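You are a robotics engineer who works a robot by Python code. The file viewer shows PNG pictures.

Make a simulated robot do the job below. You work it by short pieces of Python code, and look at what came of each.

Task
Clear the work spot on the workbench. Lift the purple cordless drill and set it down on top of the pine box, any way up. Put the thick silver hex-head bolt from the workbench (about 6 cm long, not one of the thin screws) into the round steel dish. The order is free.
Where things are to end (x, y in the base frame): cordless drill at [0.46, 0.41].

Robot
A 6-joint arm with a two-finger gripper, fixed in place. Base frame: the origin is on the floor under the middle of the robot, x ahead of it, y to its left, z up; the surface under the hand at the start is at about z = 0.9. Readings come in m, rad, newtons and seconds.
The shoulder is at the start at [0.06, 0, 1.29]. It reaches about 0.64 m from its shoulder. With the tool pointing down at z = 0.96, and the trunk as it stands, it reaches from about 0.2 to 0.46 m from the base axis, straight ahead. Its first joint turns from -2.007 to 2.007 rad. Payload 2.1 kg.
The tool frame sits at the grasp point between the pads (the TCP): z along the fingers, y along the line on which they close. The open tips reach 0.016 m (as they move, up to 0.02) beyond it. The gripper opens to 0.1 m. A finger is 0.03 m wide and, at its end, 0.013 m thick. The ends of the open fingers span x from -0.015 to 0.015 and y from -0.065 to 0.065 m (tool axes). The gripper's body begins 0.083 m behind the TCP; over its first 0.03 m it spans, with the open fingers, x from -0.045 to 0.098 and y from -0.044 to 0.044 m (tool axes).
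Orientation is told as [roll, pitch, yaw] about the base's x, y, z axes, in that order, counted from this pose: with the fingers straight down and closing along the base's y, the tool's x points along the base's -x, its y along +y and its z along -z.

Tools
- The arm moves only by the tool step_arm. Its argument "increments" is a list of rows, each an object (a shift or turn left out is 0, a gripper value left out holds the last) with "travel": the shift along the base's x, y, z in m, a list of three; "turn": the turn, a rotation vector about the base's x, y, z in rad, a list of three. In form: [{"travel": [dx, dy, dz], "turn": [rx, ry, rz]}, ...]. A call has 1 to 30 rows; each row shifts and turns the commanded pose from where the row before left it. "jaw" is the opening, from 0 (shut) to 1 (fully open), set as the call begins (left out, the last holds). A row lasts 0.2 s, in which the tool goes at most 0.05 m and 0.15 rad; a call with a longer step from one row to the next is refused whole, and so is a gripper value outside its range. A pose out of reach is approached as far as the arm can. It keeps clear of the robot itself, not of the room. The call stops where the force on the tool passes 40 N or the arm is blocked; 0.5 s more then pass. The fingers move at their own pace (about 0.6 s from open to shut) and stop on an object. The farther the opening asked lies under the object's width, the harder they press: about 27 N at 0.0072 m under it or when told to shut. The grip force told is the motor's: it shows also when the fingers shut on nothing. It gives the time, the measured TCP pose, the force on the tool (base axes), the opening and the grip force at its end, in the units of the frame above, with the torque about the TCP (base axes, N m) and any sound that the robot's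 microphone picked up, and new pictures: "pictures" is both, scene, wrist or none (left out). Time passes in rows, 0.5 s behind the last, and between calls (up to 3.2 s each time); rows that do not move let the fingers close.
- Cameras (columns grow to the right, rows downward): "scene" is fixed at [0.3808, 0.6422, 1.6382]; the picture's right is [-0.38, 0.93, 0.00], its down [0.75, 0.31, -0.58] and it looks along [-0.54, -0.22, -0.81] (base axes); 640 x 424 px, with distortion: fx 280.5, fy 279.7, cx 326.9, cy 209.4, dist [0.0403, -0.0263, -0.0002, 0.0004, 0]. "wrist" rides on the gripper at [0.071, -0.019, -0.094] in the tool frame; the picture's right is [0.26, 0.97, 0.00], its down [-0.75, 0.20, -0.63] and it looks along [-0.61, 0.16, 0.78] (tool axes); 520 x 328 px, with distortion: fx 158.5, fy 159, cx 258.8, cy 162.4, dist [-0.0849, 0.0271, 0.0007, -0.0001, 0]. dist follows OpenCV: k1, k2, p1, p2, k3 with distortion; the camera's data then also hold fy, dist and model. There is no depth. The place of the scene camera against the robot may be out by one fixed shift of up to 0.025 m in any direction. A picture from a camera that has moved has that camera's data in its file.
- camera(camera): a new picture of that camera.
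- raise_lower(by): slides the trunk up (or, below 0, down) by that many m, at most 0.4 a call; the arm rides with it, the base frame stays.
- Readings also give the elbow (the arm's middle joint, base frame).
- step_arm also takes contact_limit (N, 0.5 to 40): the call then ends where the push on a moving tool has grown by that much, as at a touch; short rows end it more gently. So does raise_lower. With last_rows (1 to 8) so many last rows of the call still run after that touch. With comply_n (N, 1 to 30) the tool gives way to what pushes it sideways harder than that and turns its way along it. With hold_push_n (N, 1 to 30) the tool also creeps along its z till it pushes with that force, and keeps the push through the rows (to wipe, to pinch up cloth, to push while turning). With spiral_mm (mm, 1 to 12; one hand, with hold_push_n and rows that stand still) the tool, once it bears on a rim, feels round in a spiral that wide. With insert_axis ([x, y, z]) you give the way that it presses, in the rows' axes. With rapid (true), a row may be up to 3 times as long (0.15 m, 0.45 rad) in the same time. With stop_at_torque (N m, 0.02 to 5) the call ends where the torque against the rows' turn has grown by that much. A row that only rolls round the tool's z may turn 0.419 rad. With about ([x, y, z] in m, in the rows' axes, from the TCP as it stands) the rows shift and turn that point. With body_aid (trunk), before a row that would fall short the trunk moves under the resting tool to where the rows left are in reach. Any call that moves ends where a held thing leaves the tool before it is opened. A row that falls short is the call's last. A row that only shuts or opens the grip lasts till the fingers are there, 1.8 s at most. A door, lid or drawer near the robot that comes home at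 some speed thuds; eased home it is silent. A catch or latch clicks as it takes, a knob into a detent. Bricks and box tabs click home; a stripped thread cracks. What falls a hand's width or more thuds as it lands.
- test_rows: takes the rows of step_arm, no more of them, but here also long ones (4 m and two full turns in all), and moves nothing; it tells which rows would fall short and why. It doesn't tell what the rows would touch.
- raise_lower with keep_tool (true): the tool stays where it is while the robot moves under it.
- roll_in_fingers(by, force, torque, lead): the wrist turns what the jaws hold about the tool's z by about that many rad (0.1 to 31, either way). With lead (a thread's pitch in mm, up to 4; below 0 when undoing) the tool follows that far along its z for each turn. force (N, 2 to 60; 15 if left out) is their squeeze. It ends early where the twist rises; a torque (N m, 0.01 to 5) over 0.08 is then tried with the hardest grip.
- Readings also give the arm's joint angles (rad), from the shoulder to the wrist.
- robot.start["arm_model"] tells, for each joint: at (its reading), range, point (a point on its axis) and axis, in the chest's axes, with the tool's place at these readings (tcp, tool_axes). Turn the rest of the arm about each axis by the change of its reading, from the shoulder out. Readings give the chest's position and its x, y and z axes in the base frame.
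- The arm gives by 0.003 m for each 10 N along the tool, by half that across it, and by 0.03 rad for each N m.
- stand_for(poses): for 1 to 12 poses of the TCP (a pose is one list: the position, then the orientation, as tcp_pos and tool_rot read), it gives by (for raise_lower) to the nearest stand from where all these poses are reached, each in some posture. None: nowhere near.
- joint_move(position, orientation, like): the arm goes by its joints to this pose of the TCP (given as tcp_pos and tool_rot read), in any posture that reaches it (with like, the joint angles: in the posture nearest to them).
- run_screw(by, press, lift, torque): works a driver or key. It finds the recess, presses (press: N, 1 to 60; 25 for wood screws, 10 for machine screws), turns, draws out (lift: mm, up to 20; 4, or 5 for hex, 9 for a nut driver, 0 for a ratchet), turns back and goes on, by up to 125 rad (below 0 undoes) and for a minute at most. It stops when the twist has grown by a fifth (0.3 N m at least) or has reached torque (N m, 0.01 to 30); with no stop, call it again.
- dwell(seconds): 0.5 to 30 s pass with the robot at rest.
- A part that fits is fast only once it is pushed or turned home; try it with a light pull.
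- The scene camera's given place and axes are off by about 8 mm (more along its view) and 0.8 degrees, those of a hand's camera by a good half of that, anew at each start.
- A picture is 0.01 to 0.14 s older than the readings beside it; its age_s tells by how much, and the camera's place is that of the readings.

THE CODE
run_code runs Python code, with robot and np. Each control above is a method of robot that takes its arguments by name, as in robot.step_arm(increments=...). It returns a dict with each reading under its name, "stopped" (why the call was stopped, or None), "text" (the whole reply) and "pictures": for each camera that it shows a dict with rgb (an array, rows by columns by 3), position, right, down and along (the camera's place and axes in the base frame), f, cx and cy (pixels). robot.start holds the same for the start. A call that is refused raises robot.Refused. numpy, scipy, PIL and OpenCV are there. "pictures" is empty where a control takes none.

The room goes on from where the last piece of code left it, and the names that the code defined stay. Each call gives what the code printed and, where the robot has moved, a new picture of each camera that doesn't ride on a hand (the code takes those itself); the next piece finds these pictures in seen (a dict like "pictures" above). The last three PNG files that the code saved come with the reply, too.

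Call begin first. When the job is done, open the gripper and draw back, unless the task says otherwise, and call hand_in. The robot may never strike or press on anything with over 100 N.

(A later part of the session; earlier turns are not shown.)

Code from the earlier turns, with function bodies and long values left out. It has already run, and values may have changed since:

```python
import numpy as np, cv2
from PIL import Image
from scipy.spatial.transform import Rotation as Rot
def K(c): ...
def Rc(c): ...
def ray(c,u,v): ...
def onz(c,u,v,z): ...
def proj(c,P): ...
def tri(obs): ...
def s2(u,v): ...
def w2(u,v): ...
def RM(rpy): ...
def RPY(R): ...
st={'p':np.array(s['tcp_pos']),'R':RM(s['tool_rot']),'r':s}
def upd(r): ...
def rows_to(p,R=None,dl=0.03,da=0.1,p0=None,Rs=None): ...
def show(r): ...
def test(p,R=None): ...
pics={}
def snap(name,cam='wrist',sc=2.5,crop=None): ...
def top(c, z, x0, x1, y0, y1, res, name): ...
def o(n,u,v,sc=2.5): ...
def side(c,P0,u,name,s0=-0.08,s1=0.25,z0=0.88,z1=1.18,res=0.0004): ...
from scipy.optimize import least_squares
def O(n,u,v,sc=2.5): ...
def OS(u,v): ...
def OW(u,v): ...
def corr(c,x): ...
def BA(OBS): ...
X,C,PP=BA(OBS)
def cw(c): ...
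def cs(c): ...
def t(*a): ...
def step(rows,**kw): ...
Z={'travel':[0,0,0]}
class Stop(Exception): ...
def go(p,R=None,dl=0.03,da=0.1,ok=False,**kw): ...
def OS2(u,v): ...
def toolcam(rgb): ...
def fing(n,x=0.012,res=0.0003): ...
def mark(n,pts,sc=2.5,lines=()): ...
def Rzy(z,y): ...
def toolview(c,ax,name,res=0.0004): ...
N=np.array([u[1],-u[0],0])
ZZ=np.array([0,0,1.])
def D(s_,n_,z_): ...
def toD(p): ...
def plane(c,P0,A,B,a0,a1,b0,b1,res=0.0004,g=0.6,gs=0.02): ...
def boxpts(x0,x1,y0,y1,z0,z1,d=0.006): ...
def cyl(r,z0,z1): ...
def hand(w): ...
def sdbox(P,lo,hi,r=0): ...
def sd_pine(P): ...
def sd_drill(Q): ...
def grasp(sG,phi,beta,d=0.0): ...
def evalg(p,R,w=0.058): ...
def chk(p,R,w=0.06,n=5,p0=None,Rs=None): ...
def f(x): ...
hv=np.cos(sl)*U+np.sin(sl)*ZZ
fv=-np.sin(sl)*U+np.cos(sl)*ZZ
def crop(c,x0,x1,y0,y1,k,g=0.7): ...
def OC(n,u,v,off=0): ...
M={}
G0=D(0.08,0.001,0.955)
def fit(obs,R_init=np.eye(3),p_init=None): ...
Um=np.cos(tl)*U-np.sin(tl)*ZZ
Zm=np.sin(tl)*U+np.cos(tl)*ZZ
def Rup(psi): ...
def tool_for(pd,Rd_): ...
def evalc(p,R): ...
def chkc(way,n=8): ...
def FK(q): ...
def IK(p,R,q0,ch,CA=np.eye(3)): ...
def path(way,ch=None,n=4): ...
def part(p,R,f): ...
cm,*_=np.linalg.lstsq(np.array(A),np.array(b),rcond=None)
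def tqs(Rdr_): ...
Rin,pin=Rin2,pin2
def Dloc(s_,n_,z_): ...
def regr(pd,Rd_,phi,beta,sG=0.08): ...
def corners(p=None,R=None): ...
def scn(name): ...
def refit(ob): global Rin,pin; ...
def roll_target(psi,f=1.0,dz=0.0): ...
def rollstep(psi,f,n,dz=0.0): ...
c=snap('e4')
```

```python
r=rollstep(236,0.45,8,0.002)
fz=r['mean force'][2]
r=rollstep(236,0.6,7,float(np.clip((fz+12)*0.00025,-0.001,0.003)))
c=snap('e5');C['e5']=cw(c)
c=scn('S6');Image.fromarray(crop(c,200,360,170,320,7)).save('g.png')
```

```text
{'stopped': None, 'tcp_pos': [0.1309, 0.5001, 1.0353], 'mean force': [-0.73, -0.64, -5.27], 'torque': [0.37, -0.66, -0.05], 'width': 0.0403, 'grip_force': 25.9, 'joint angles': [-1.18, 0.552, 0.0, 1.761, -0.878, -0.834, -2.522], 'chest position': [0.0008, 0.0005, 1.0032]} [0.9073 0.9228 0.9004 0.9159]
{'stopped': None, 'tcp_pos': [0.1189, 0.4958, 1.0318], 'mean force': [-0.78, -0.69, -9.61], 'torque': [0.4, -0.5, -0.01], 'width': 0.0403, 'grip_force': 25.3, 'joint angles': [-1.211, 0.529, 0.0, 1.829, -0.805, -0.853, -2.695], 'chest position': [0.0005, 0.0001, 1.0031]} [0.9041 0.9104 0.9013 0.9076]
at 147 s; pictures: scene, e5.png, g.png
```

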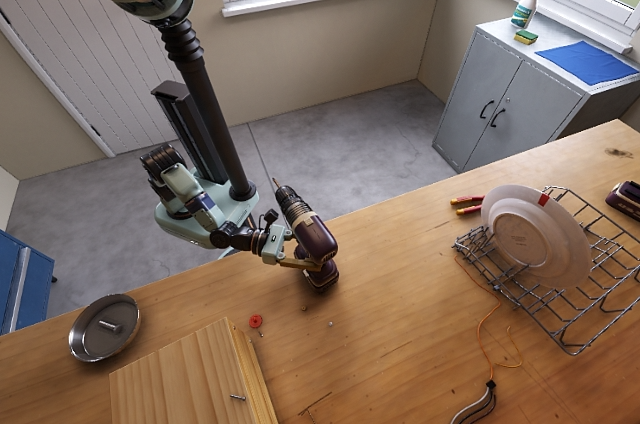

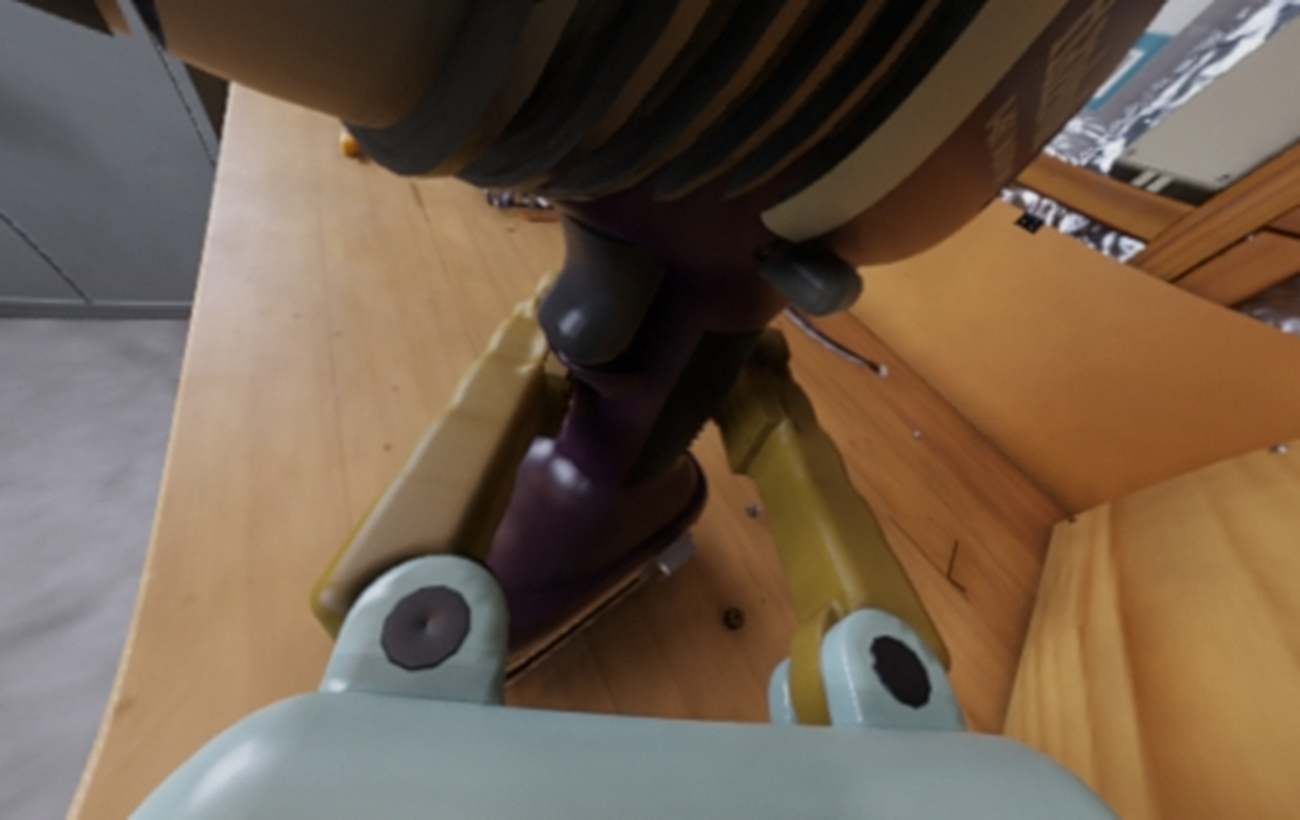

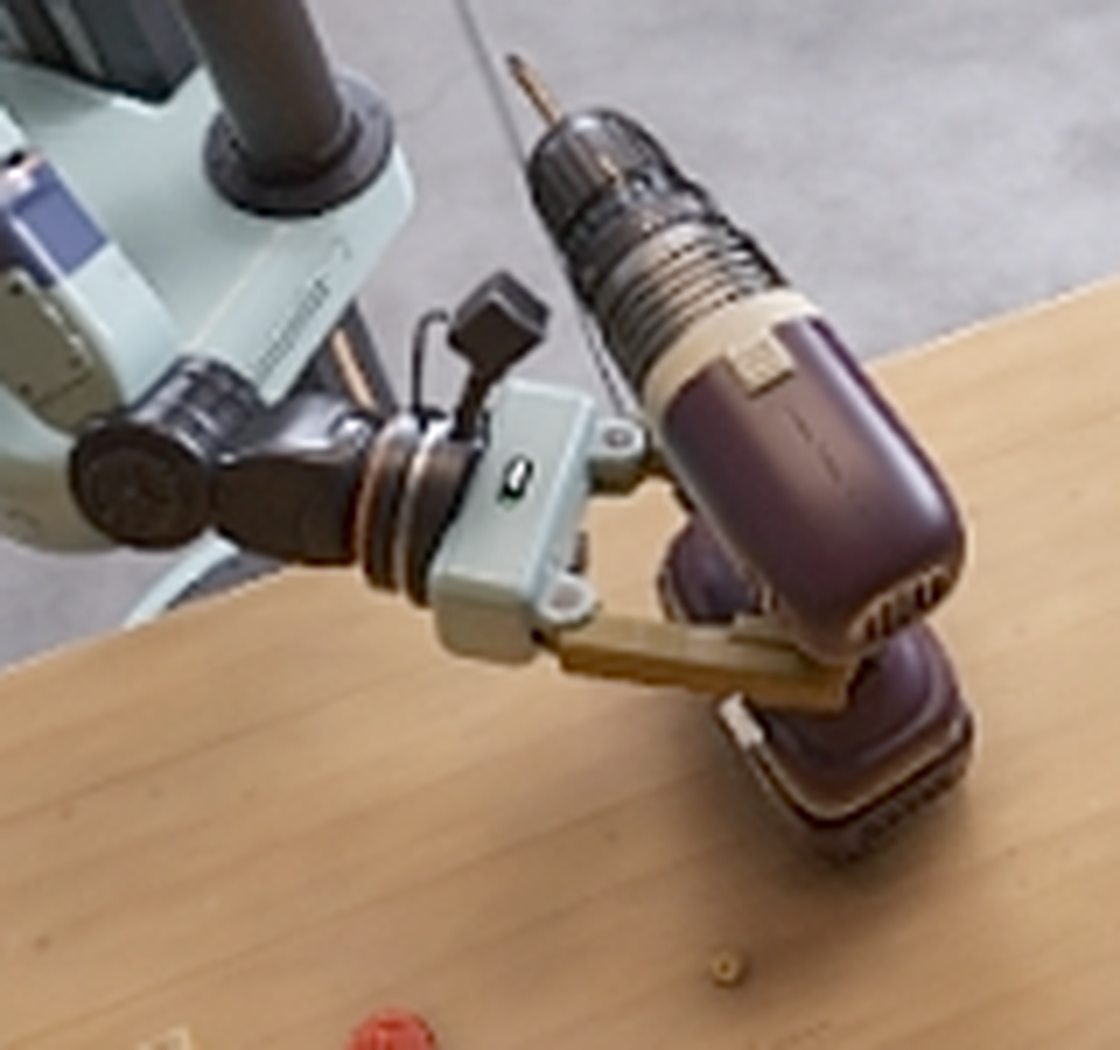

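```python
def cop(zs=0.9,dw=1.0):
    r=robot.dwell(seconds=dw);upd(r)
    Fm=np.array(r['mean force']);tq=np.array(r['torque']);Wv=np.array([0,0,-18.55])
    Rw=st['R']@Rin;g=st['p']+st['R']@pin;rc=g+Rw@cm-st['p']
    Fc=Fm-Wv;tc=tq-np.cross(rc,Wv);h=zs-st['p'][2]
    x=(h*Fc[0]-tc[1])/Fc[2];y=(tc[0]+h*Fc[1])/Fc[2]
    P=st['p']+[x,y,h];q=toD(G0+Rw.T@(P-g))
    print('F',Fm,'tq',tq,'support',Fc.round(1),'CoP n %.3f  fwd %.3f (battery 0.906..1.026)'%(q[1],q[2]),'up',(Rw@Um).round(3),'w',r['width'],r['grip_force'],'chest',r['chest position'])
    return Fc,q
cop()
rollstep(236,0.55,4,0.0);cop()
rollstep(236,1.0,4,-0.0005);cop()
```

```text
F [ -0.88  -0.39 -10.01] tq [ 0.39 -0.54 -0.02] support [-0.9 -0.4  8.5] CoP n 0.038  fwd 0.912 (battery 0.906..1.026) up [0.071 0.031 0.997] w 0.0403 25.9 chest [0.0006, 0.0001, 1.0031]
{'stopped': None, 'tcp_pos': [0.1126, 0.4924, 1.0294], 'mean force': [-0.8, -1.01, -9.11], 'torque': [0.54, -0.57, -0.02], 'width': 0.0403, 'grip_force': 25.7, 'joint angles': [-1.223, 0.529, 0.0, 1.861, -0.768, -0.881, -2.78], 'chest position': [0.0005, -0.0003, 1.0032]} [0.9027 0.904  0.9016 0.9028]
F [-0.53 -1.3  -8.39] tq [ 0.55 -0.55 -0.02] support [-0.5 -1.3 10.2] CoP n 0.012  fwd 0.903 (battery 0.906..1.026) up [0.028 0.009 1.   ] w 0.0403 25.1 chest [-0.0006, 0.0004, 1.003]
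{'stopped': None, 'tcp_pos': [0.1104, 0.4909, 1.0291], 'mean force': [0.45, -1.81, -7.22], 'torque': [0.66, -0.51, -0.07], 'width': 0.0403, 'grip_force': 26.0, 'joint angles': [-1.23, 0.529, 0.0, 1.885, -0.742, -0.901, -2.834], 'chest position': [-0.0002, 0.0, 1.003]} [0.9033 0.9016 0.9028 0.9011]
F [ 0.79 -1.87 -7.17] tq [ 0.63 -0.54 -0.11] support [ 0.8 -1.9 11.4] CoP n -0.010  fwd 0.909 (battery 0.906..1.026) up [ 0.006 -0.004  1.   ] w 0.0403 25.5 chest [-0.0002, 0.0, 1.003]
at 153 s; pictures: scene
```

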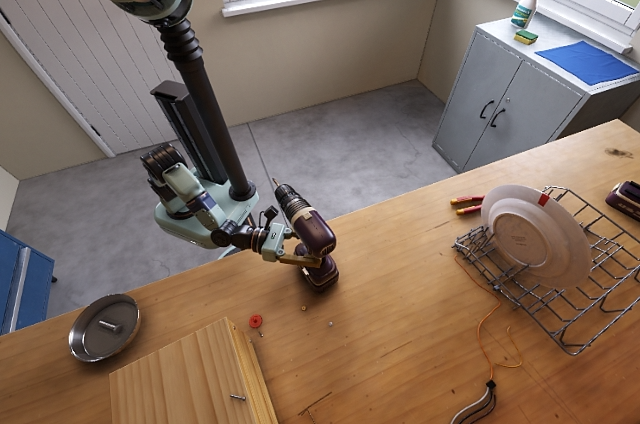

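```python
for i in range(6):
    Rw=st['R']@Rin;ax=np.cross(ZZ,Rw@Zm);ax/=np.linalg.norm(ax);cr=corners()[[0,2]].mean(0)
    r=robot.step_arm(increments=[{'turn':(ax*np.radians(0.5)).tolist()}]*2+[Z]*2,about=(cr-st['p']).tolist());upd(r)
    if r['stopped']: print(r['text']);break
    Fc,q=cop(dw=0.6);print(r['joint angles'][-1])
    if q[2]>0.945: break
c=snap('e6');C['e6']=cw(c)
```

```text
F [ 1.97  2.84 -1.73] tq [ 0.2  -0.27 -0.09] support [ 2.   2.8 16.8] CoP n 0.008  fwd 0.990 (battery 0.906..1.026) up [ 0.007 -0.008  1.   ] w 0.0403 26.0 chest [0.0011, 0.0016, 1.0034]
-2.833
at 154 s; pictures: scene, e6.png
```

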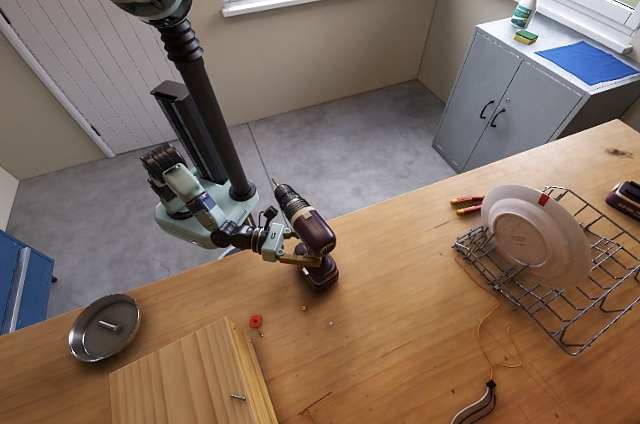

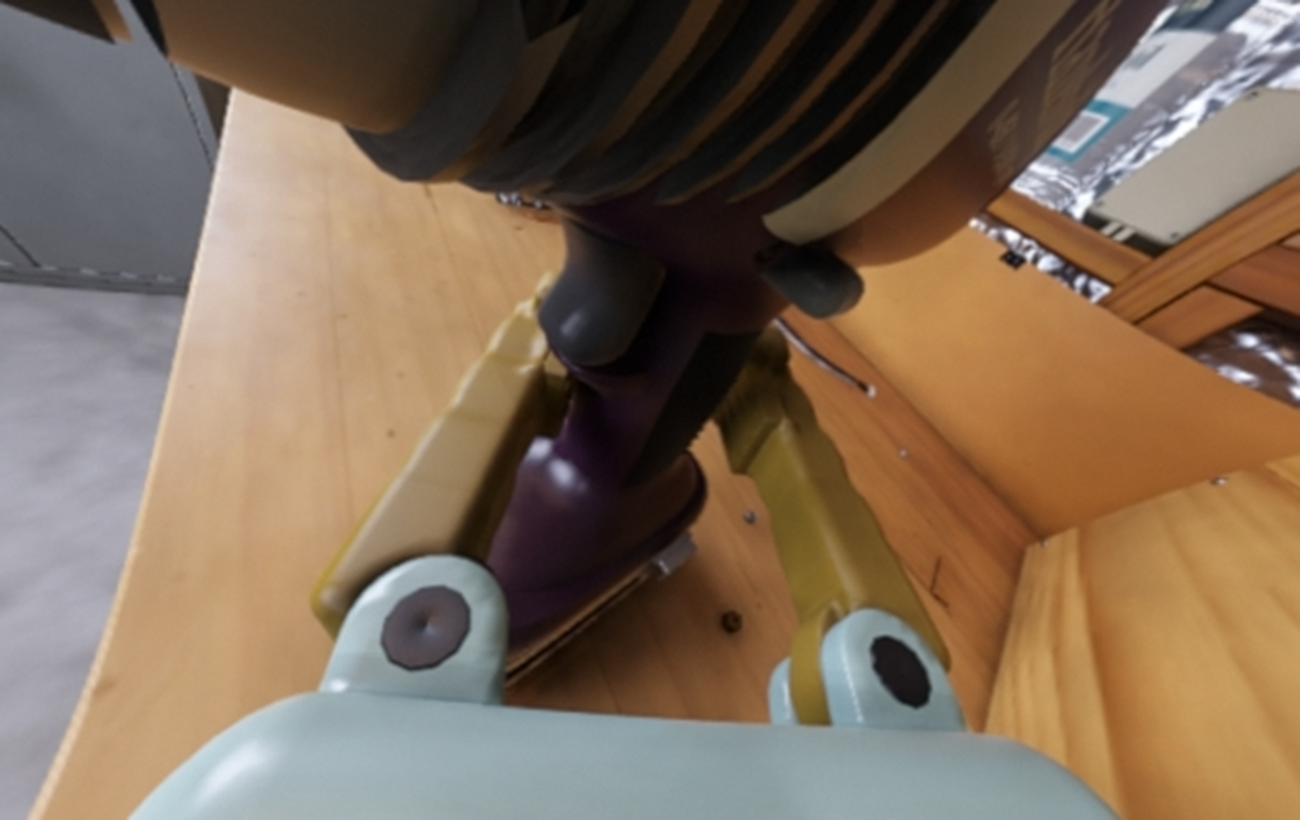

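```python
step([Z]*5,jaw=0.4)
step([Z]*5,jaw=0.47)
step([Z]*5,jaw=0.62)
r=robot.dwell(seconds=1);upd(r);show(r)
c=snap('e7');C['e7']=cw(c)
c=scn('S7');Image.fromarray(crop(c,200,360,170,320,7)).save('g.png')
```

```text
{'stopped': None, 'tcp_pos': [0.1093, 0.4902, 1.0303], 'tool_rot': [1.145, 1.389, -0.192], 'wrist_force': [-0.5, 0.7, 0.3], 'torque': [0.05, -0.09, -0.01], 'width': 0.0413, 'grip_force': 3.3, 'joint angles': [-1.225, 0.525, 0.0, 1.888, -0.756, -0.911, -2.834], 'elbow': [0.1074, 0.125, 1.1772], 'chest position': [0.0001, 0.0009, 1.0031]}
  > mean force: [-0.05, 0.38, -3.87]
  > joints allow a turn about the tool's z of: [5.76, -0.175]
  > trunk travel left (down, up): [-0.638, 0.352]
{'stopped': None, 'tcp_pos': [0.1113, 0.4921, 1.0287], 'tool_rot': [1.138, 1.384, -0.196], 'wrist_force': [-0.6, -0.1, -0.3], 'torque': [-0.03, -0.02, 0.03], 'width': 0.0471, 'grip_force': 0.0, 'joint angles': [-1.223, 0.541, 0.0, 1.864, -0.763, -0.904, -2.826], 'elbow': [0.1072, 0.1297, 1.1721], 'chest position': [0.0001, 0.0006, 1.0031]}
  > mean force: [0.14, 0.79, 0.25]
  > joints allow a turn about the tool's z of: [5.76, -0.175]
  > trunk travel left (down, up): [-0.638, 0.352]
{'stopped': None, 'tcp_pos': [0.1112, 0.4924, 1.0286], 'tool_rot': [1.138, 1.384, -0.196], 'wrist_force': [0.2, -0.9, 0.0], 'torque': [0.0, 0.01, 0.0], 'width': 0.0621, 'grip_force': 0.1, 'joint angles': [-1.225, 0.543, 0.0, 1.862, -0.761, -0.904, -2.826], 'elbow': [0.1072, 0.1297, 1.1721], 'chest position': [0.0001, 0.0005, 1.0031]}
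  > mean force: [0.0, 0.11, 0.19]
  > joints allow a turn about the tool's z of: [5.76, -0.175]
  > trunk travel left (down, up): [-0.638, 0.352]
{'stopped': None, 'tcp_pos': [0.1112, 0.4924, 1.0286], 'tool_rot': [1.138, 1.384, -0.196], 'wrist_force': [-0.4, -0.2, 0.2], 'torque': [0.01, -0.02, -0.03], 'width': 0.0621, 'grip_force': 0.1, 'joint angles': [-1.225, 0.543, 0.0, 1.862, -0.761, -0.904, -2.826], 'elbow': [0.1072, 0.1297, 1.1721], 'chest position': [0.0001, 0.0005, 1.0031]}
  > mean force: [-0.03, 0.3, -0.29]
  > trunk travel left (down, up): [-0.638, 0.352]
at 162 s; pictures: scene, e7.png, g.png
```

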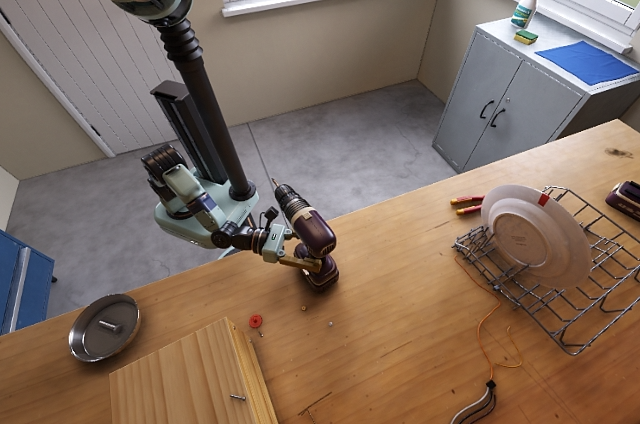

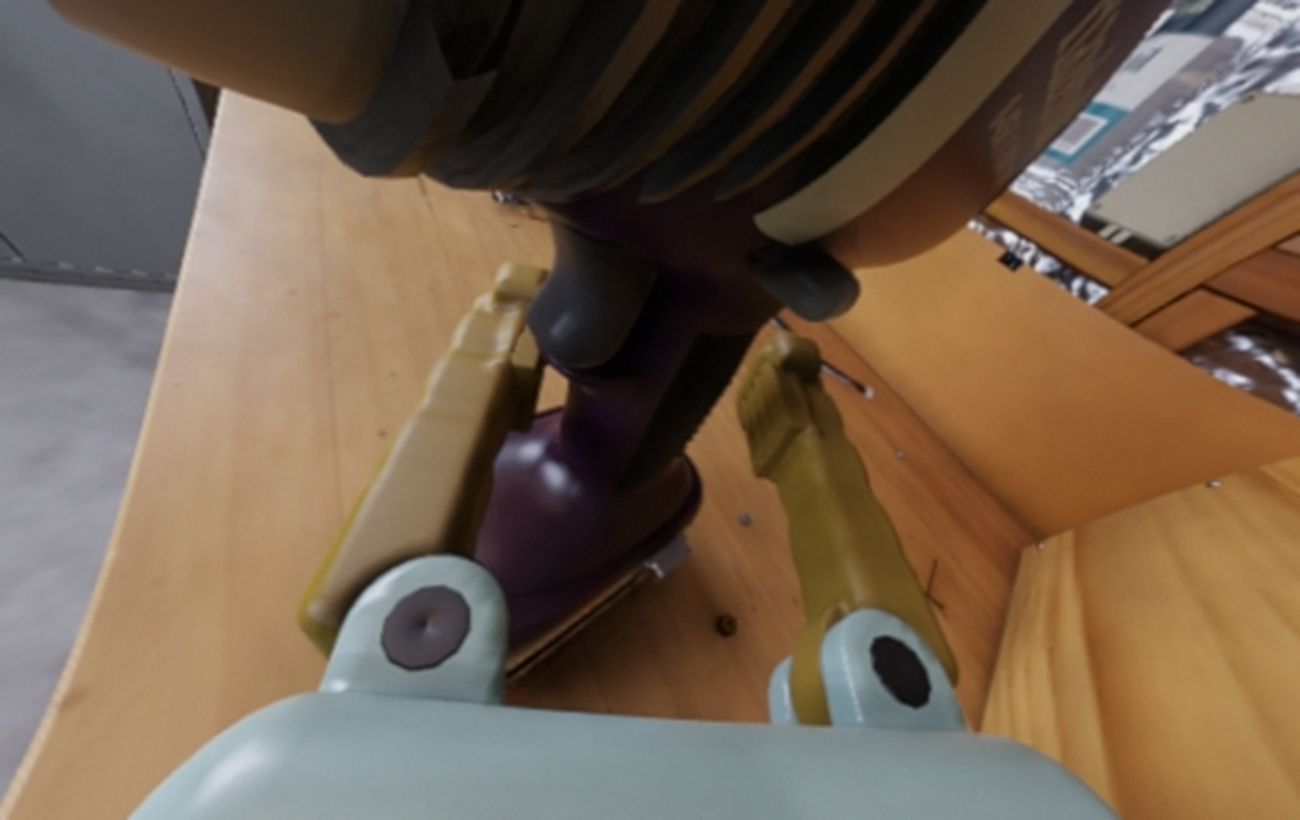

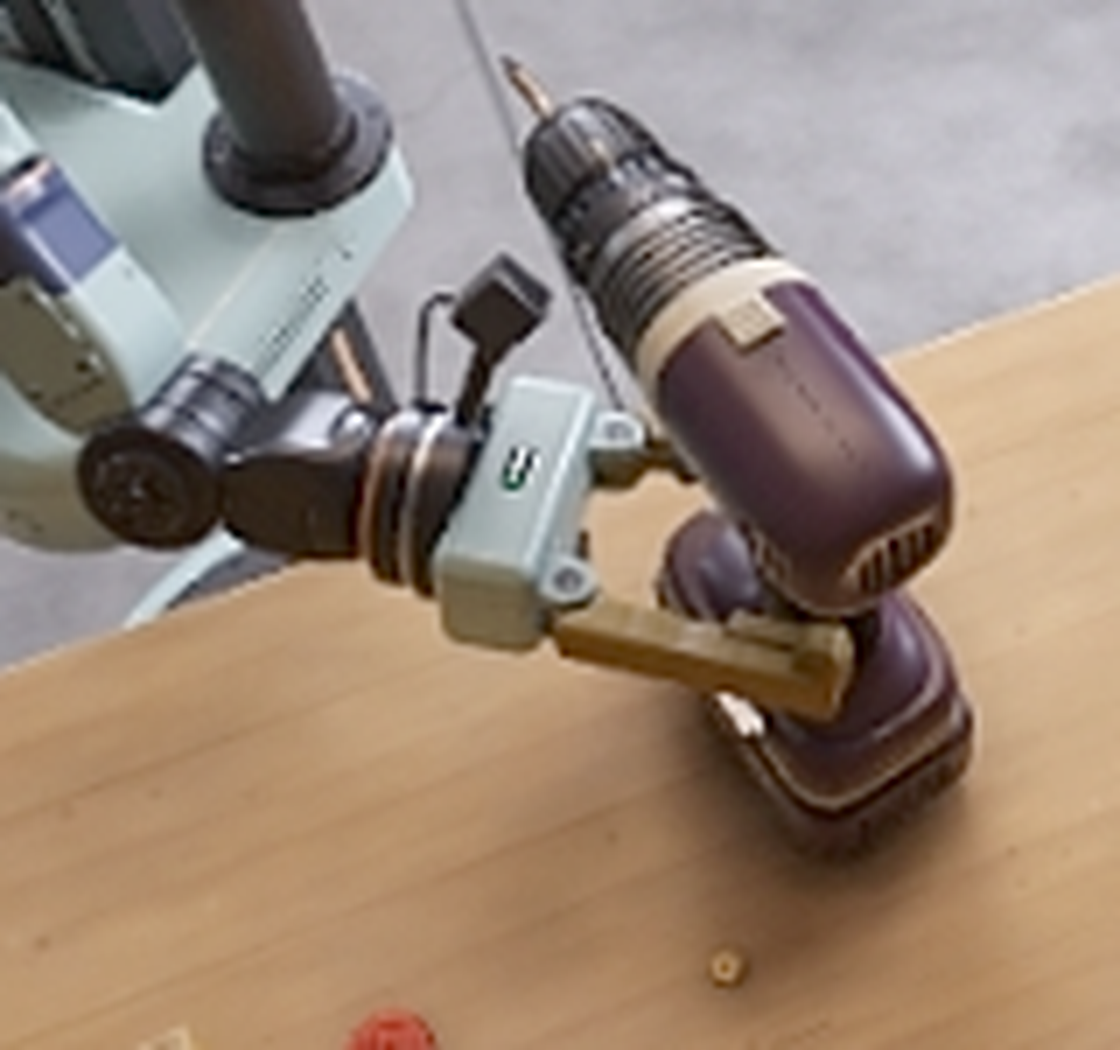

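```python
def OG(n,u,v,x0,y0,k): return (n,x0+(u+.5)/k-.5,y0+(v+.5)/k-.5)
ob=[('band',O('e7',789,245)),('rub1',O('e7',697,337)),('rub2',O('e7',616,487)),('bit',OG('S7',505,60,200,170,7)),('chuck',OG('S7',553,118,200,170,7))]
def fitup(ob,psi0,g0):
    def f(x):
        R=Rup(np.degrees(x[3]));res=[]
        for k,(n,a,b) in ob: res+=list(proj(C[n],R@(M[k]-G0)+x[:3])[0]-[a,b])
        return res
    sol=least_squares(f,[*g0,np.radians(psi0)],x_scale=0.01,loss='soft_l1');x=sol.x
    print('G',x[:3].round(4),'psi',np.degrees(x[3]).round(1),'res',np.round(np.linalg.norm(np.reshape(f(x),(-1,2)),axis=1),1));return x[:3],np.degrees(x[3])
g1,psi1=fitup(ob,236,[0.11,0.49,1.022])
Rw1=Rup(psi1)
def inD(p,R,g,Rw):
    q=toD(G0+Rw.T@(p-g));a=Rw.T@R[:,2]
    print('tcp s,n,z',q.round(4),'phi',np.degrees(np.arctan2(-a@N,-a@fv)).round(1),'beta',np.degrees(np.arcsin(a@hv)).round(1),'y.h',np.degrees((Rw.T@R[:,1])@hv).round(1))
inD(st['p'],st['R'],g1,Rw1)
# barrel axis from the scene picture
zb=g1[2]+0.093
print(onz(C['S7'],*OG('S7',505,60,200,170,7)[1:],zb),onz(C['S7'],*OG('S7',885,545,200,170,7)[1:],zb))
def evalu(p,R,g,Rw,w):
    F,B=hand(w);A=np.vstack([F,B])@R.T+p;Q=toD((A-g)@Rw+G0);b,br,tr=sd_drill(Q);W=p-0.22*R[:,2]
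    return {k:round(v*1000) for k,v in dict(r=np.hypot(W[0]-0.06,W[1]),batt=b.min(),bar=br.min(),trig=tr.min(),pine=sd_pine(A).min(),z=A[:,2].min()-0.9).items()}
for phi in(60,70,80,85,90):
    p,R=regr(g1,Rw1,phi,-5,0.079);q,e_=IK(p,R,[-1.1,0.9,0,1.6,-0.9,-1.2,-2.7],np.array([0,0,1.003]));print(phi,evalu(p,R,g1,Rw1,0.062),q[[0,1,3,4,5,6]].round(2),round(e_,3))
```

```text
G [0.1087 0.4884 1.0217] psi 237.1 res [1.  3.1 4.8 1.2 1.5]
tcp s,n,z [8.680e-02 9.000e-04 9.502e-01] phi 47.2 beta -11.9 y.h 1.8
[0.00956205 0.33637785 1.11471735] [0.13535168 0.53232799 1.11471735]
60 {'r': 326, 'batt': 11, 'bar': 23, 'trig': 8, 'pine': 122, 'z': 73} [-1.1   0.73  1.67 -1.07 -1.16 -2.67] 0.0
70 {'r': 359, 'batt': 10, 'bar': 26, 'trig': 8, 'pine': 87, 'z': 75} [-1.05  0.84  1.4  -1.32 -1.24 -2.45] 0.0
80 {'r': 395, 'batt': 9, 'bar': 26, 'trig': 8, 'pine': 52, 'z': 78} [-1.02  1.01  1.02 -1.53 -1.36 -2.21] 0.0
85 {'r': 413, 'batt': 9, 'bar': 25, 'trig': 8, 'pine': 33, 'z': 79} [-1.01  1.15  0.7  -1.6  -1.44 -2.04] 0.0
90 {'r': 432, 'batt': 8, 'bar': 25, 'trig': 8, 'pine': 12, 'z': 81} [-1.01  1.35  0.28 -1.65 -1.51 -1.82] 0.032
at 162 s; pictures: none, as the robot has not moved
```

```python
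p,R=regr(g1,Rw1,65,-6,0.080)
go(p,R,dl=0.002,da=0.025,contact_limit=3)
c=snap('e8');C['e8']=cw(c)
p,R=regr(g1,Rw1,85,-4,0.080);test(p,R)
go(p,R,dl=0.002,da=0.025,contact_limit=3)
c=snap('e9');C['e9']=cw(c)
inD(st['p'],st['R'],g1,Rw1)
```

```text
{'stopped': None, 'tcp_pos': [0.1051, 0.4871, 1.0179], 'tool_rot': [1.446, 1.4, 0.418], 'wrist_force': [-0.4, -0.3, -0.2], 'torque': [-0.01, -0.02, -0.03], 'width': 0.0621, 'grip_force': 0.0, 'joint angles': [-1.082, 0.761, 0.0, 1.574, -1.194, -1.176, -2.574], 'elbow': [0.1421, 0.1498, 1.1417], 'chest position': [0.0001, 0.0005, 1.0031]}
  > joints allow a turn about the tool's z of: [5.585, -0.349]
  > trunk travel left (down, up): [-0.638, 0.352]
every row is in reach
{'stopped': None, 'tcp_pos': [0.1073, 0.4876, 1.0226], 'tool_rot': [1.316, 1.381, 0.656], 'wrist_force': [0.2, 0.3, 0.7], 'torque': [0.02, 0.01, 0.04], 'width': 0.0621, 'grip_force': 0.1, 'joint angles': [-1.009, 1.171, 0.0, 0.675, -1.588, -1.457, -2.028], 'elbow': [0.1732, 0.1803, 1.0584], 'chest position': [0.0001, 0.0006, 1.0031]}
  > joints allow a turn about the tool's z of: [5.061, -0.873]
  > trunk travel left (down, up): [-0.638, 0.352]
tcp s,n,z [8.090e-02 2.000e-04 9.564e-01] phi 85.4 beta -3.6 y.h -0.2
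at 168 s; pictures: scene, e8.png, e9.png
```

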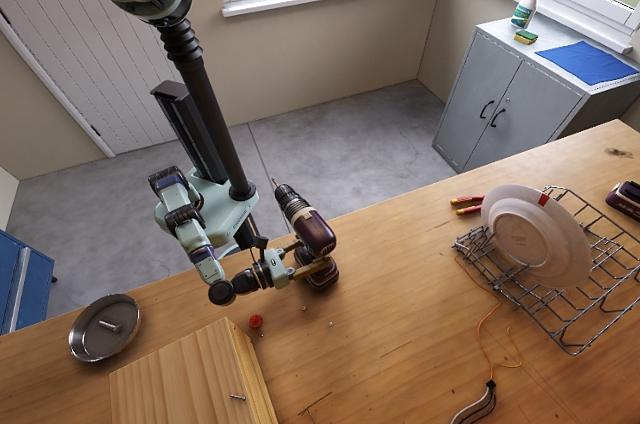

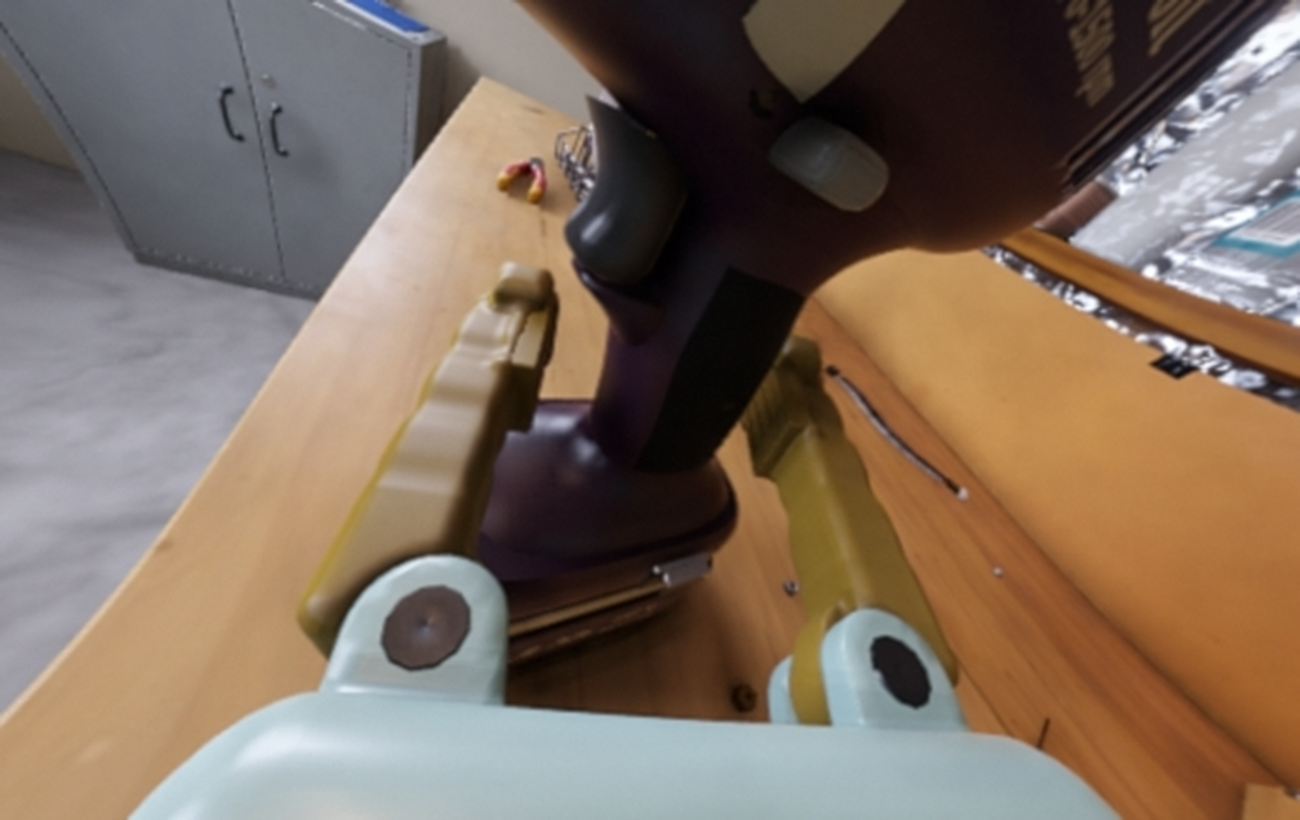

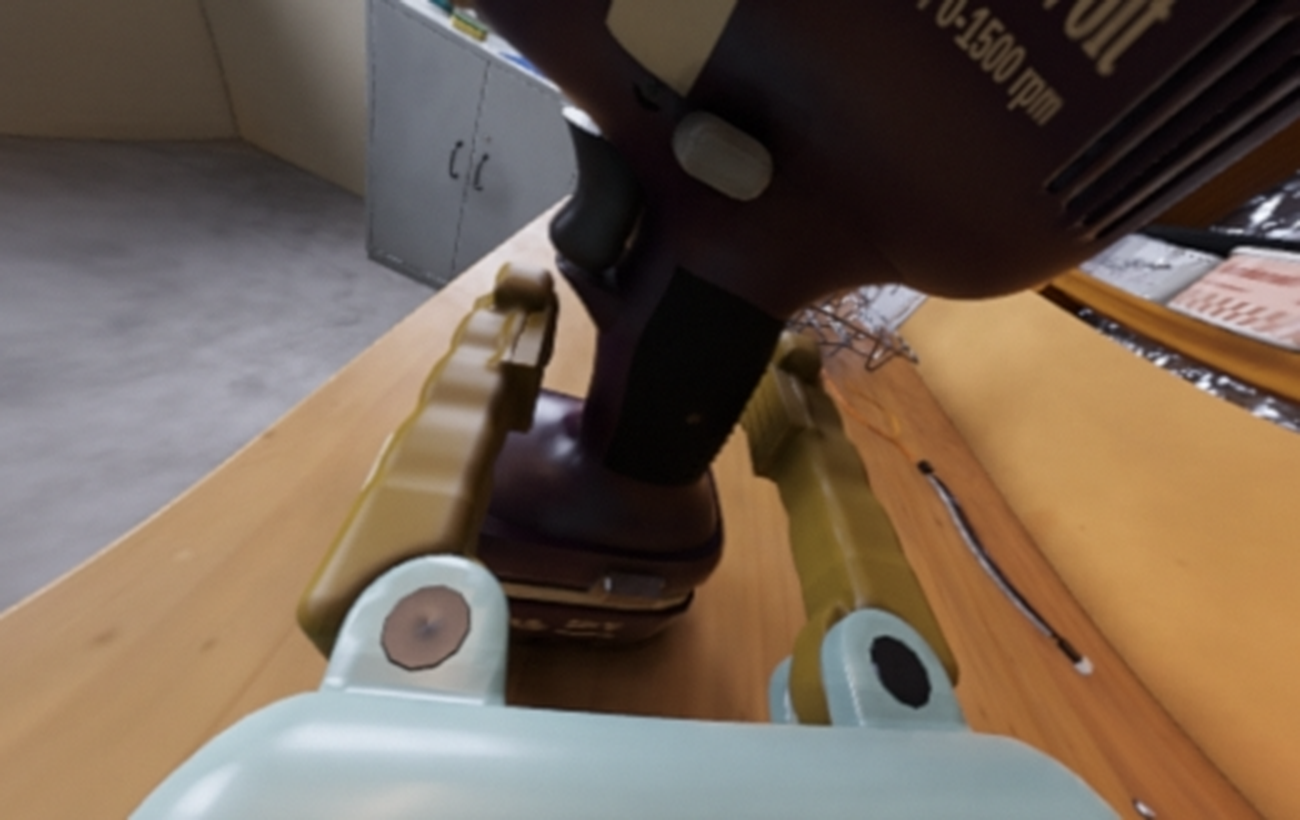

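```python
ob2=[('band',O('e8',801,103)),('rub1',O('e8',729,267)),('rub2',O('e8',636,466)),('band',O('e9',686,97)),('rub1',O('e9',680,266)),('rub2',O('e9',603,464)),('hole',O('e9',648,95)),('trig',O('e9',563,110)),('trig',O('e8',586,96)),('bit',OG('S7',505,60,200,170,7)),('chuck',OG('S7',553,118,200,170,7))]
g2,psi2=fitup(ob2,236,g1);Rw2=Rup(psi2);inD(st['p'],st['R'],g2,Rw2)
print(st['R'].T@(g2-st['p']))
step([{'travel':(0.002*st['R'][:,1]+0.001*st['R'][:,2]).tolist()}]*2+[Z]*2)
step([Z]*4,jaw=0.54)
c=snap('e10');C['e10']=cw(c)
```

```text
G [0.1082 0.4895 1.021 ] psi 238.4 res [1.8 2.2 3.2 3.8 0.4 2.2 7.8 2.8 1.7 1.9 2.4]
tcp s,n,z [0.0817 0.0012 0.9571] phi 84.1 beta -3.9 y.h -0.2
[-0.00197912  0.00175536  0.00055994]
{'stopped': None, 'tcp_pos': [0.1094, 0.491, 1.0235], 'tool_rot': [1.321, 1.382, 0.657], 'wrist_force': [-1.4, -0.7, -0.8], 'torque': [-0.02, 0.03, -0.01], 'width': 0.0621, 'grip_force': 0.0, 'joint angles': [-1.012, 1.223, 0.0, 0.569, -1.593, -1.456, -1.974], 'elbow': [0.1745, 0.1821, 1.0482], 'chest position': [0.0001, 0.0005, 1.0031]}
  > mean force: [-0.07, 0.27, -0.05]
  > joints allow a turn about the tool's z of: [4.887, -1.047]
  > trunk travel left (down, up): [-0.638, 0.352]
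{'stopped': None, 'tcp_pos': [0.1099, 0.4905, 1.0234], 'tool_rot': [1.312, 1.374, 0.651], 'wrist_force': [-0.3, -0.5, 0.7], 'torque': [0.0, -0.02, -0.01], 'width': 0.0538, 'grip_force': 0.1, 'joint angles': [-1.012, 1.22, 0.0, 0.574, -1.595, -1.456, -1.979], 'elbow': [0.1729, 0.1815, 1.0518], 'chest position': [0.0001, 0.0005, 1.0031]}
  > mean force: [-0.13, -0.08, -0.07]
  > joints allow a turn about the tool's z of: [4.887, -1.047]
  > trunk travel left (down, up): [-0.638, 0.352]
at 171 s; pictures: scene, e10.png
```

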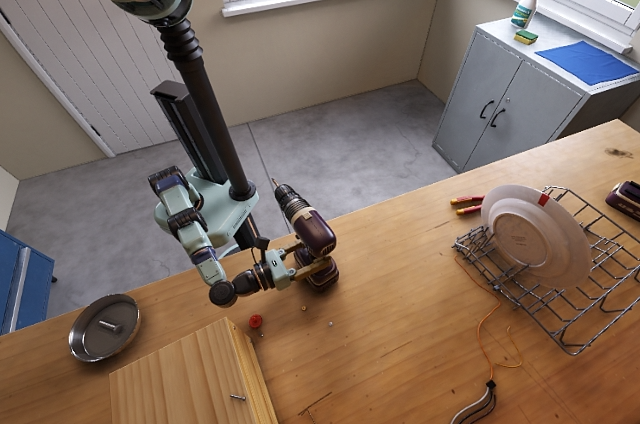

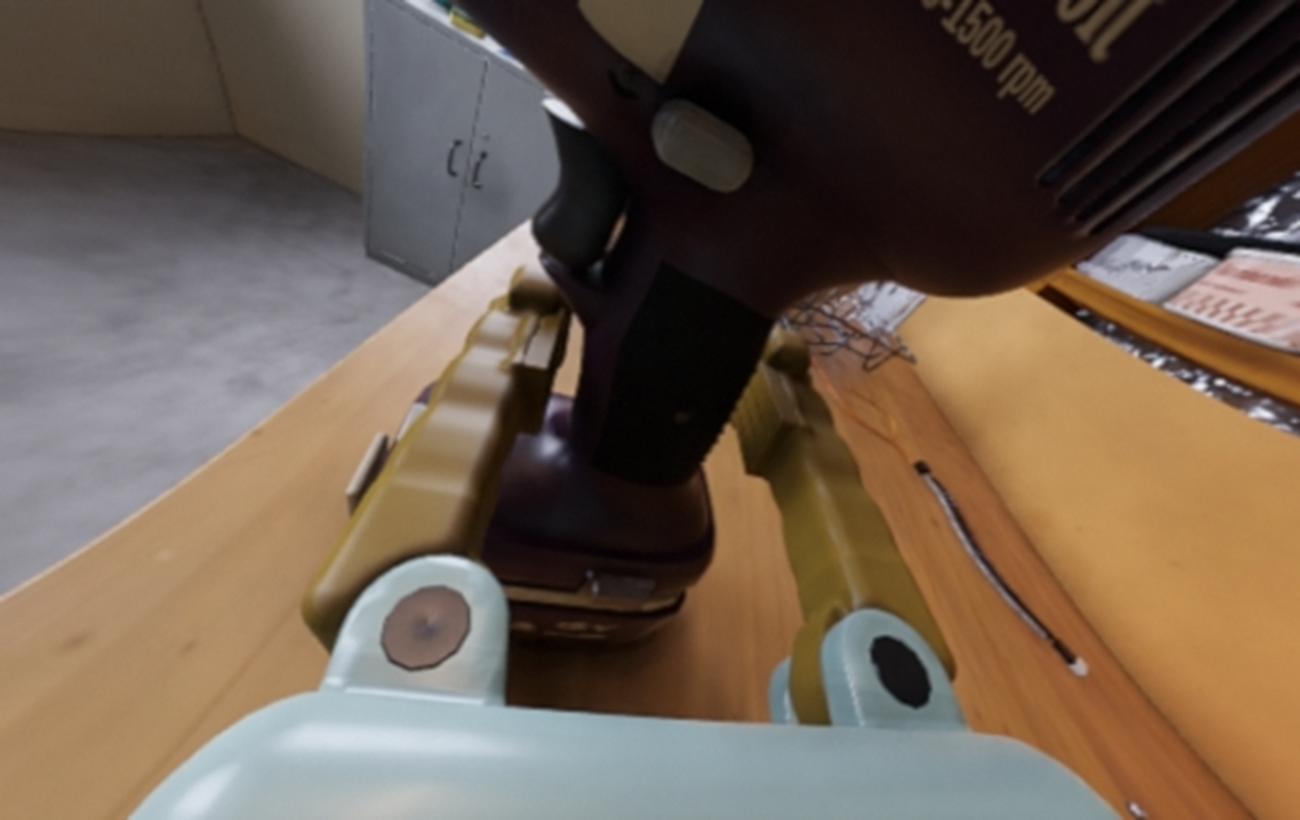

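```python
step([{'travel':[0,0,-0.002]}]+[Z]*4,jaw=0.48)
step([Z]*6,jaw=0.0)
Rin=st['R'].T@Rw2;pin=st['R'].T@(g2-st['p']);Rup_tool=st['R'].copy()
c=snap('f0');C['f0']=cw(c)
step([{'travel':[0,-0.0005,0.003]}]*8+[Z]*4)
r=robot.dwell(seconds=3);upd(r);show(r);print(st['R'].T@r['torque'])
c=snap('f1');C['f1']=cw(c)
```

```text
{'stopped': None, 'tcp_pos': [0.1097, 0.4916, 1.0218], 'tool_rot': [1.306, 1.378, 0.646], 'wrist_force': [0.2, -0.3, 0.0], 'torque': [0.01, -0.01, 0.0], 'width': 0.0479, 'grip_force': 0.0, 'joint angles': [-1.014, 1.239, 0.0, 0.545, -1.597, -1.454, -1.967], 'elbow': [0.1742, 0.1806, 1.0478], 'chest position': [0.0001, 0.0005, 1.0031]}
  > mean force: [-0.13, -0.02, -0.08]
  > joints allow a turn about the tool's z of: [4.887, -1.047]
  > trunk travel left (down, up): [-0.638, 0.352]
{'stopped': None, 'tcp_pos': [0.1097, 0.4917, 1.0217], 'tool_rot': [1.306, 1.378, 0.646], 'wrist_force': [-0.9, 1.4, 2.7], 'torque': [0.01, 0.0, 0.07], 'width': 0.0424, 'grip_force': 26.6, 'joint angles': [-1.012, 1.234, 0.0, 0.553, -1.597, -1.454, -1.97], 'elbow': [0.1745, 0.1838, 1.0457], 'chest position': [0.0, 0.0008, 1.0031]}
  > mean force: [-0.1, 1.84, 1.86]
  > joints allow a turn about the tool's z of: [4.887, -1.047]
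  > trunk travel left (down, up): [-0.638, 0.352]
{'stopped': None, 'tcp_pos': [0.1105, 0.4927, 1.044], 'tool_rot': [1.267, 1.382, 0.616], 'wrist_force': [0.7, 0.4, -18.9], 'torque': [0.42, -0.23, -0.02], 'width': 0.0424, 'grip_force': 26.9, 'joint angles': [-0.991, 1.07, 0.0, 0.752, -1.597, -1.485, -2.012], 'elbow': [0.1753, 0.1714, 1.082], 'chest position': [0.0017, 0.0159, 1.0036]}
  > mean force: [0.09, 0.3, -18.58]
  > joints allow a turn about the tool's z of: [4.887, -1.047]
  > trunk travel left (down, up): [-0.638, 0.352]
{'stopped': None, 'tcp_pos': [0.1101, 0.4922, 1.0442], 'tool_rot': [1.272, 1.38, 0.624], 'wrist_force': [-0.5, -0.7, -19.0], 'torque': [0.43, -0.22, -0.01], 'width': 0.0424, 'grip_force': 27.5, 'joint angles': [-0.988, 1.049, 0.0, 0.791, -1.595, -1.487, -2.032], 'elbow': [0.1699, 0.17, 1.0843], 'chest position': [0.0009, 0.018, 1.0045]}
  > mean force: [0.01, -0.15, -18.81]
  > trunk travel left (down, up): [-0.638, 0.352]
[-0.05161967  0.07850559 -0.47389058]
at 180 s; pictures: scene, f0.png, f1.png
```

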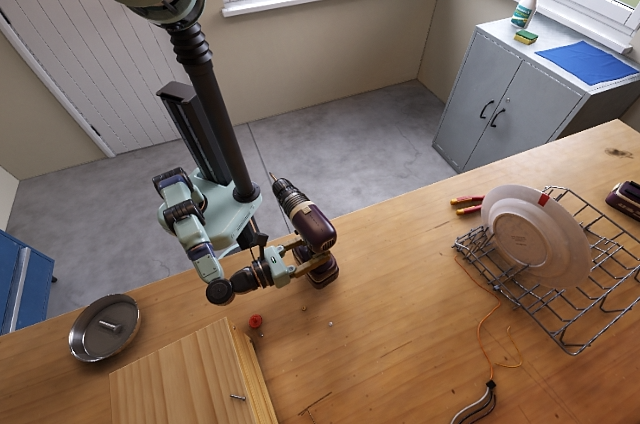

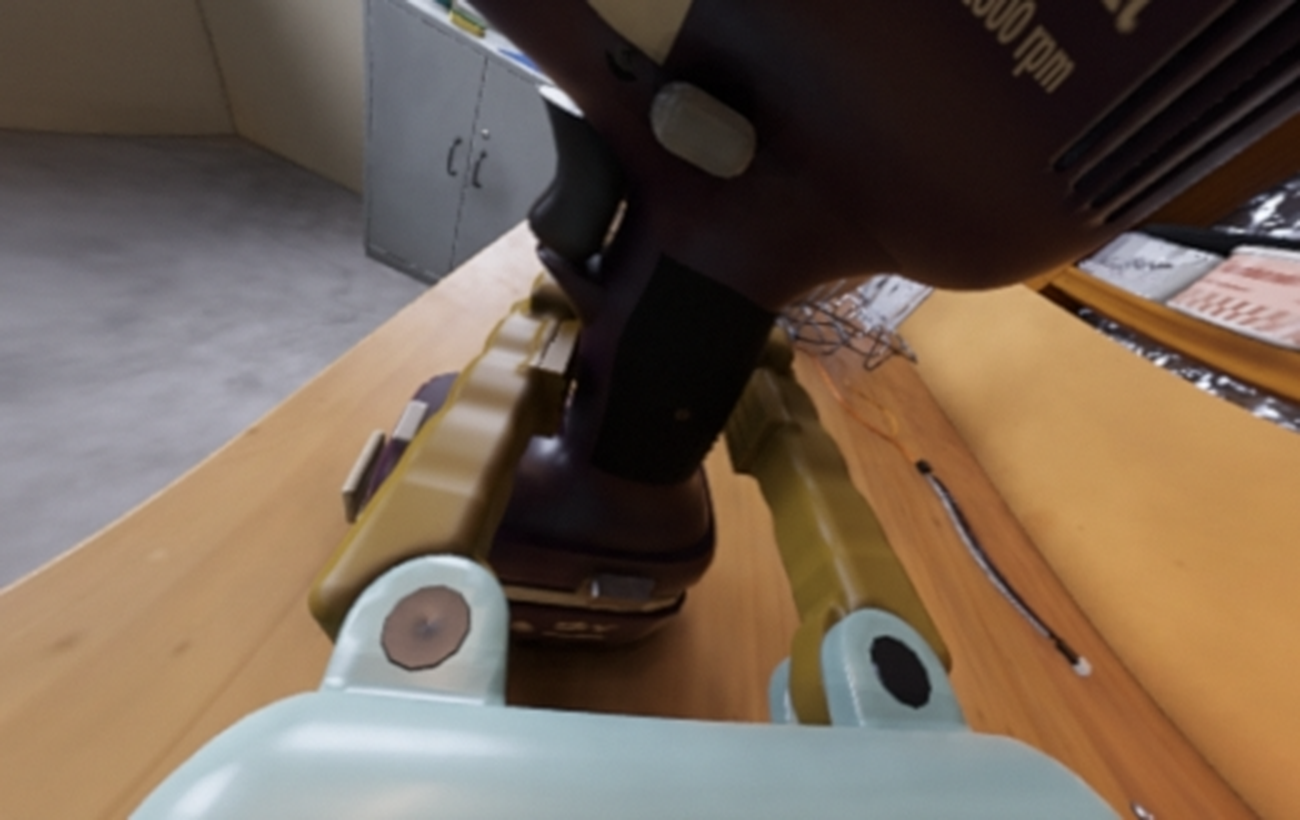

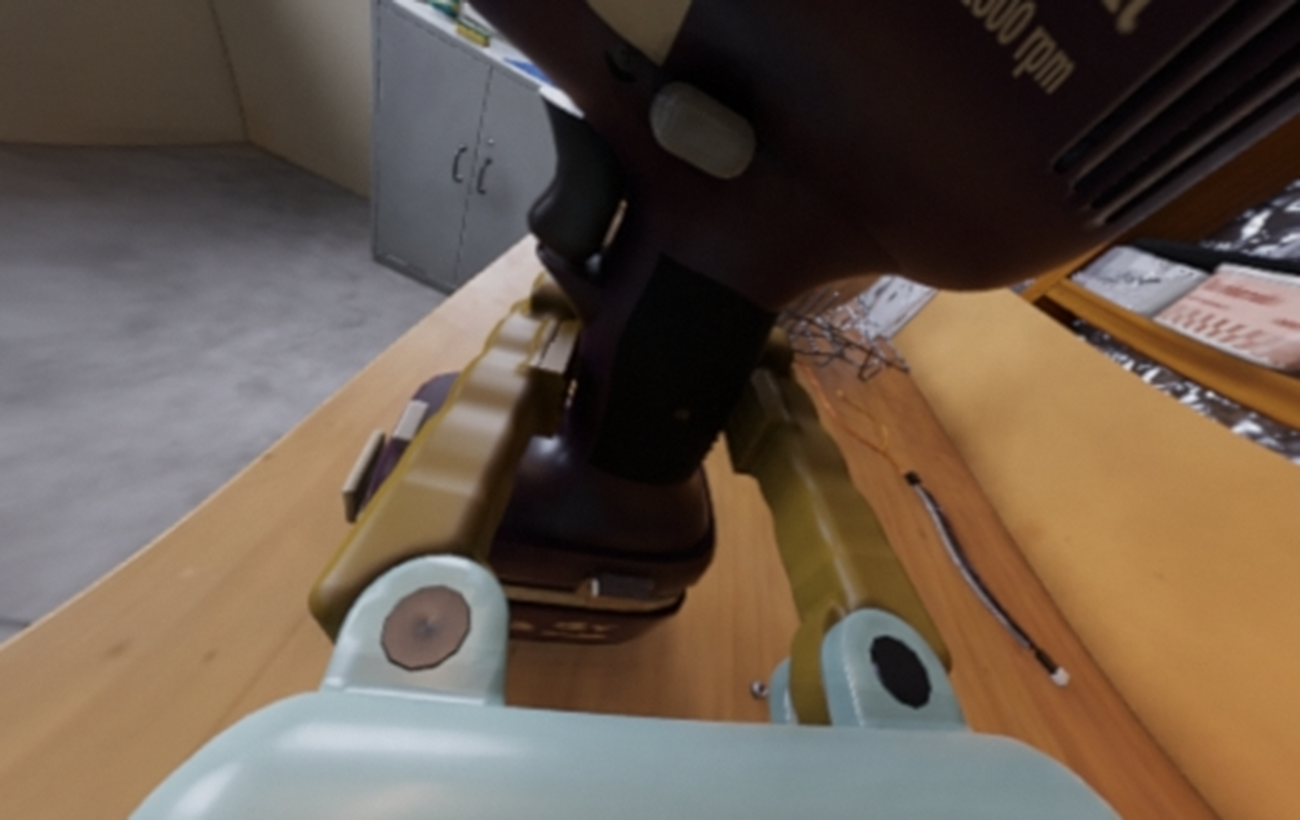

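```python
go(*tool_for([0.125,0.485,1.05],Rup(228)),dl=0.004,da=0.025)
r=robot.raise_lower(by=0.195,contact_limit=15);upd(r);show(r)
print(corners().round(3))
way=[tool_for([0.482,0.402,1.247],Rup(158)),tool_for([0.482,0.402,1.21],Rup(158))]
chkc(way);path(way,n=4)
c=snap('f2');C['f2']=cw(c)
```

```text
{'stopped': None, 'tcp_pos': [0.1252, 0.4825, 1.0507], 'tool_rot': [1.3, 1.375, 0.445], 'wrist_force': [-0.4, 1.2, -19.7], 'torque': [0.34, -0.31, 0.02], 'width': 0.0424, 'grip_force': 27.1, 'joint angles': [-0.965, 0.778, 0.0, 1.295, -1.485, -1.332, -2.278], 'elbow': [0.157, 0.1443, 1.1396], 'chest position': [0.0011, 0.0143, 1.0043]}
  > joints allow a turn about the tool's z of: [5.236, -0.698]
  > trunk travel left (down, up): [-0.638, 0.352]
{'stopped': None, 'tcp_pos': [0.1266, 0.4837, 1.2461], 'tool_rot': [1.301, 1.375, 0.45], 'wrist_force': [-1.2, -0.7, -18.4], 'torque': [0.36, -0.32, -0.02], 'width': 0.0424, 'grip_force': 26.5, 'joint angles': [-0.958, 0.759, 0.0, 1.321, -1.485, -1.339, -2.286], 'elbow': [0.1591, 0.1402, 1.3347], 'chest position': [0.0019, 0.0188, 1.1962]}
  > trunk travel left (down, up): [-0.833, 0.157]
[[0.135 0.542 1.126]
 [0.054 0.453 1.124]
 [0.184 0.497 1.126]
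 [0.103 0.409 1.124]]
[0.484 0.401 1.248] [ 0.48  0.88 -0.05] {'r': 386, 'hz': 303, 'dz': 224, 'hpine': 114, 'dpine': 35, 'apine': 164, 'darm': 140}
[0.484 0.401 1.211] [ 0.48  0.88 -0.05] {'r': 386, 'hz': 268, 'dz': 189, 'hpine': 77, 'dpine': -2, 'apine': 138, 'darm': 140}
every row is in reach
   [-0.82  0.74  1.37 -1.4  -1.2  -2.33] 0.0
   [-0.69  0.71  1.44 -1.27 -1.06 -2.4 ] 0.0
   [-0.61  0.74  1.37 -1.12 -0.87 -2.44] 0.0
   [-0.58  0.86  1.14 -0.98 -0.61 -2.47] 0.0
--
   [-0.58  0.88  1.15 -0.94 -0.63 -2.52] 0.0
   [-0.58  0.9   1.17 -0.91 -0.65 -2.56] 0.0
   [-0.58  0.92  1.18 -0.88 -0.67 -2.59] 0.0
   [-0.58  0.94  1.18 -0.85 -0.68 -2.63] 0.0
--
at 195 s; pictures: scene, f2.png
```

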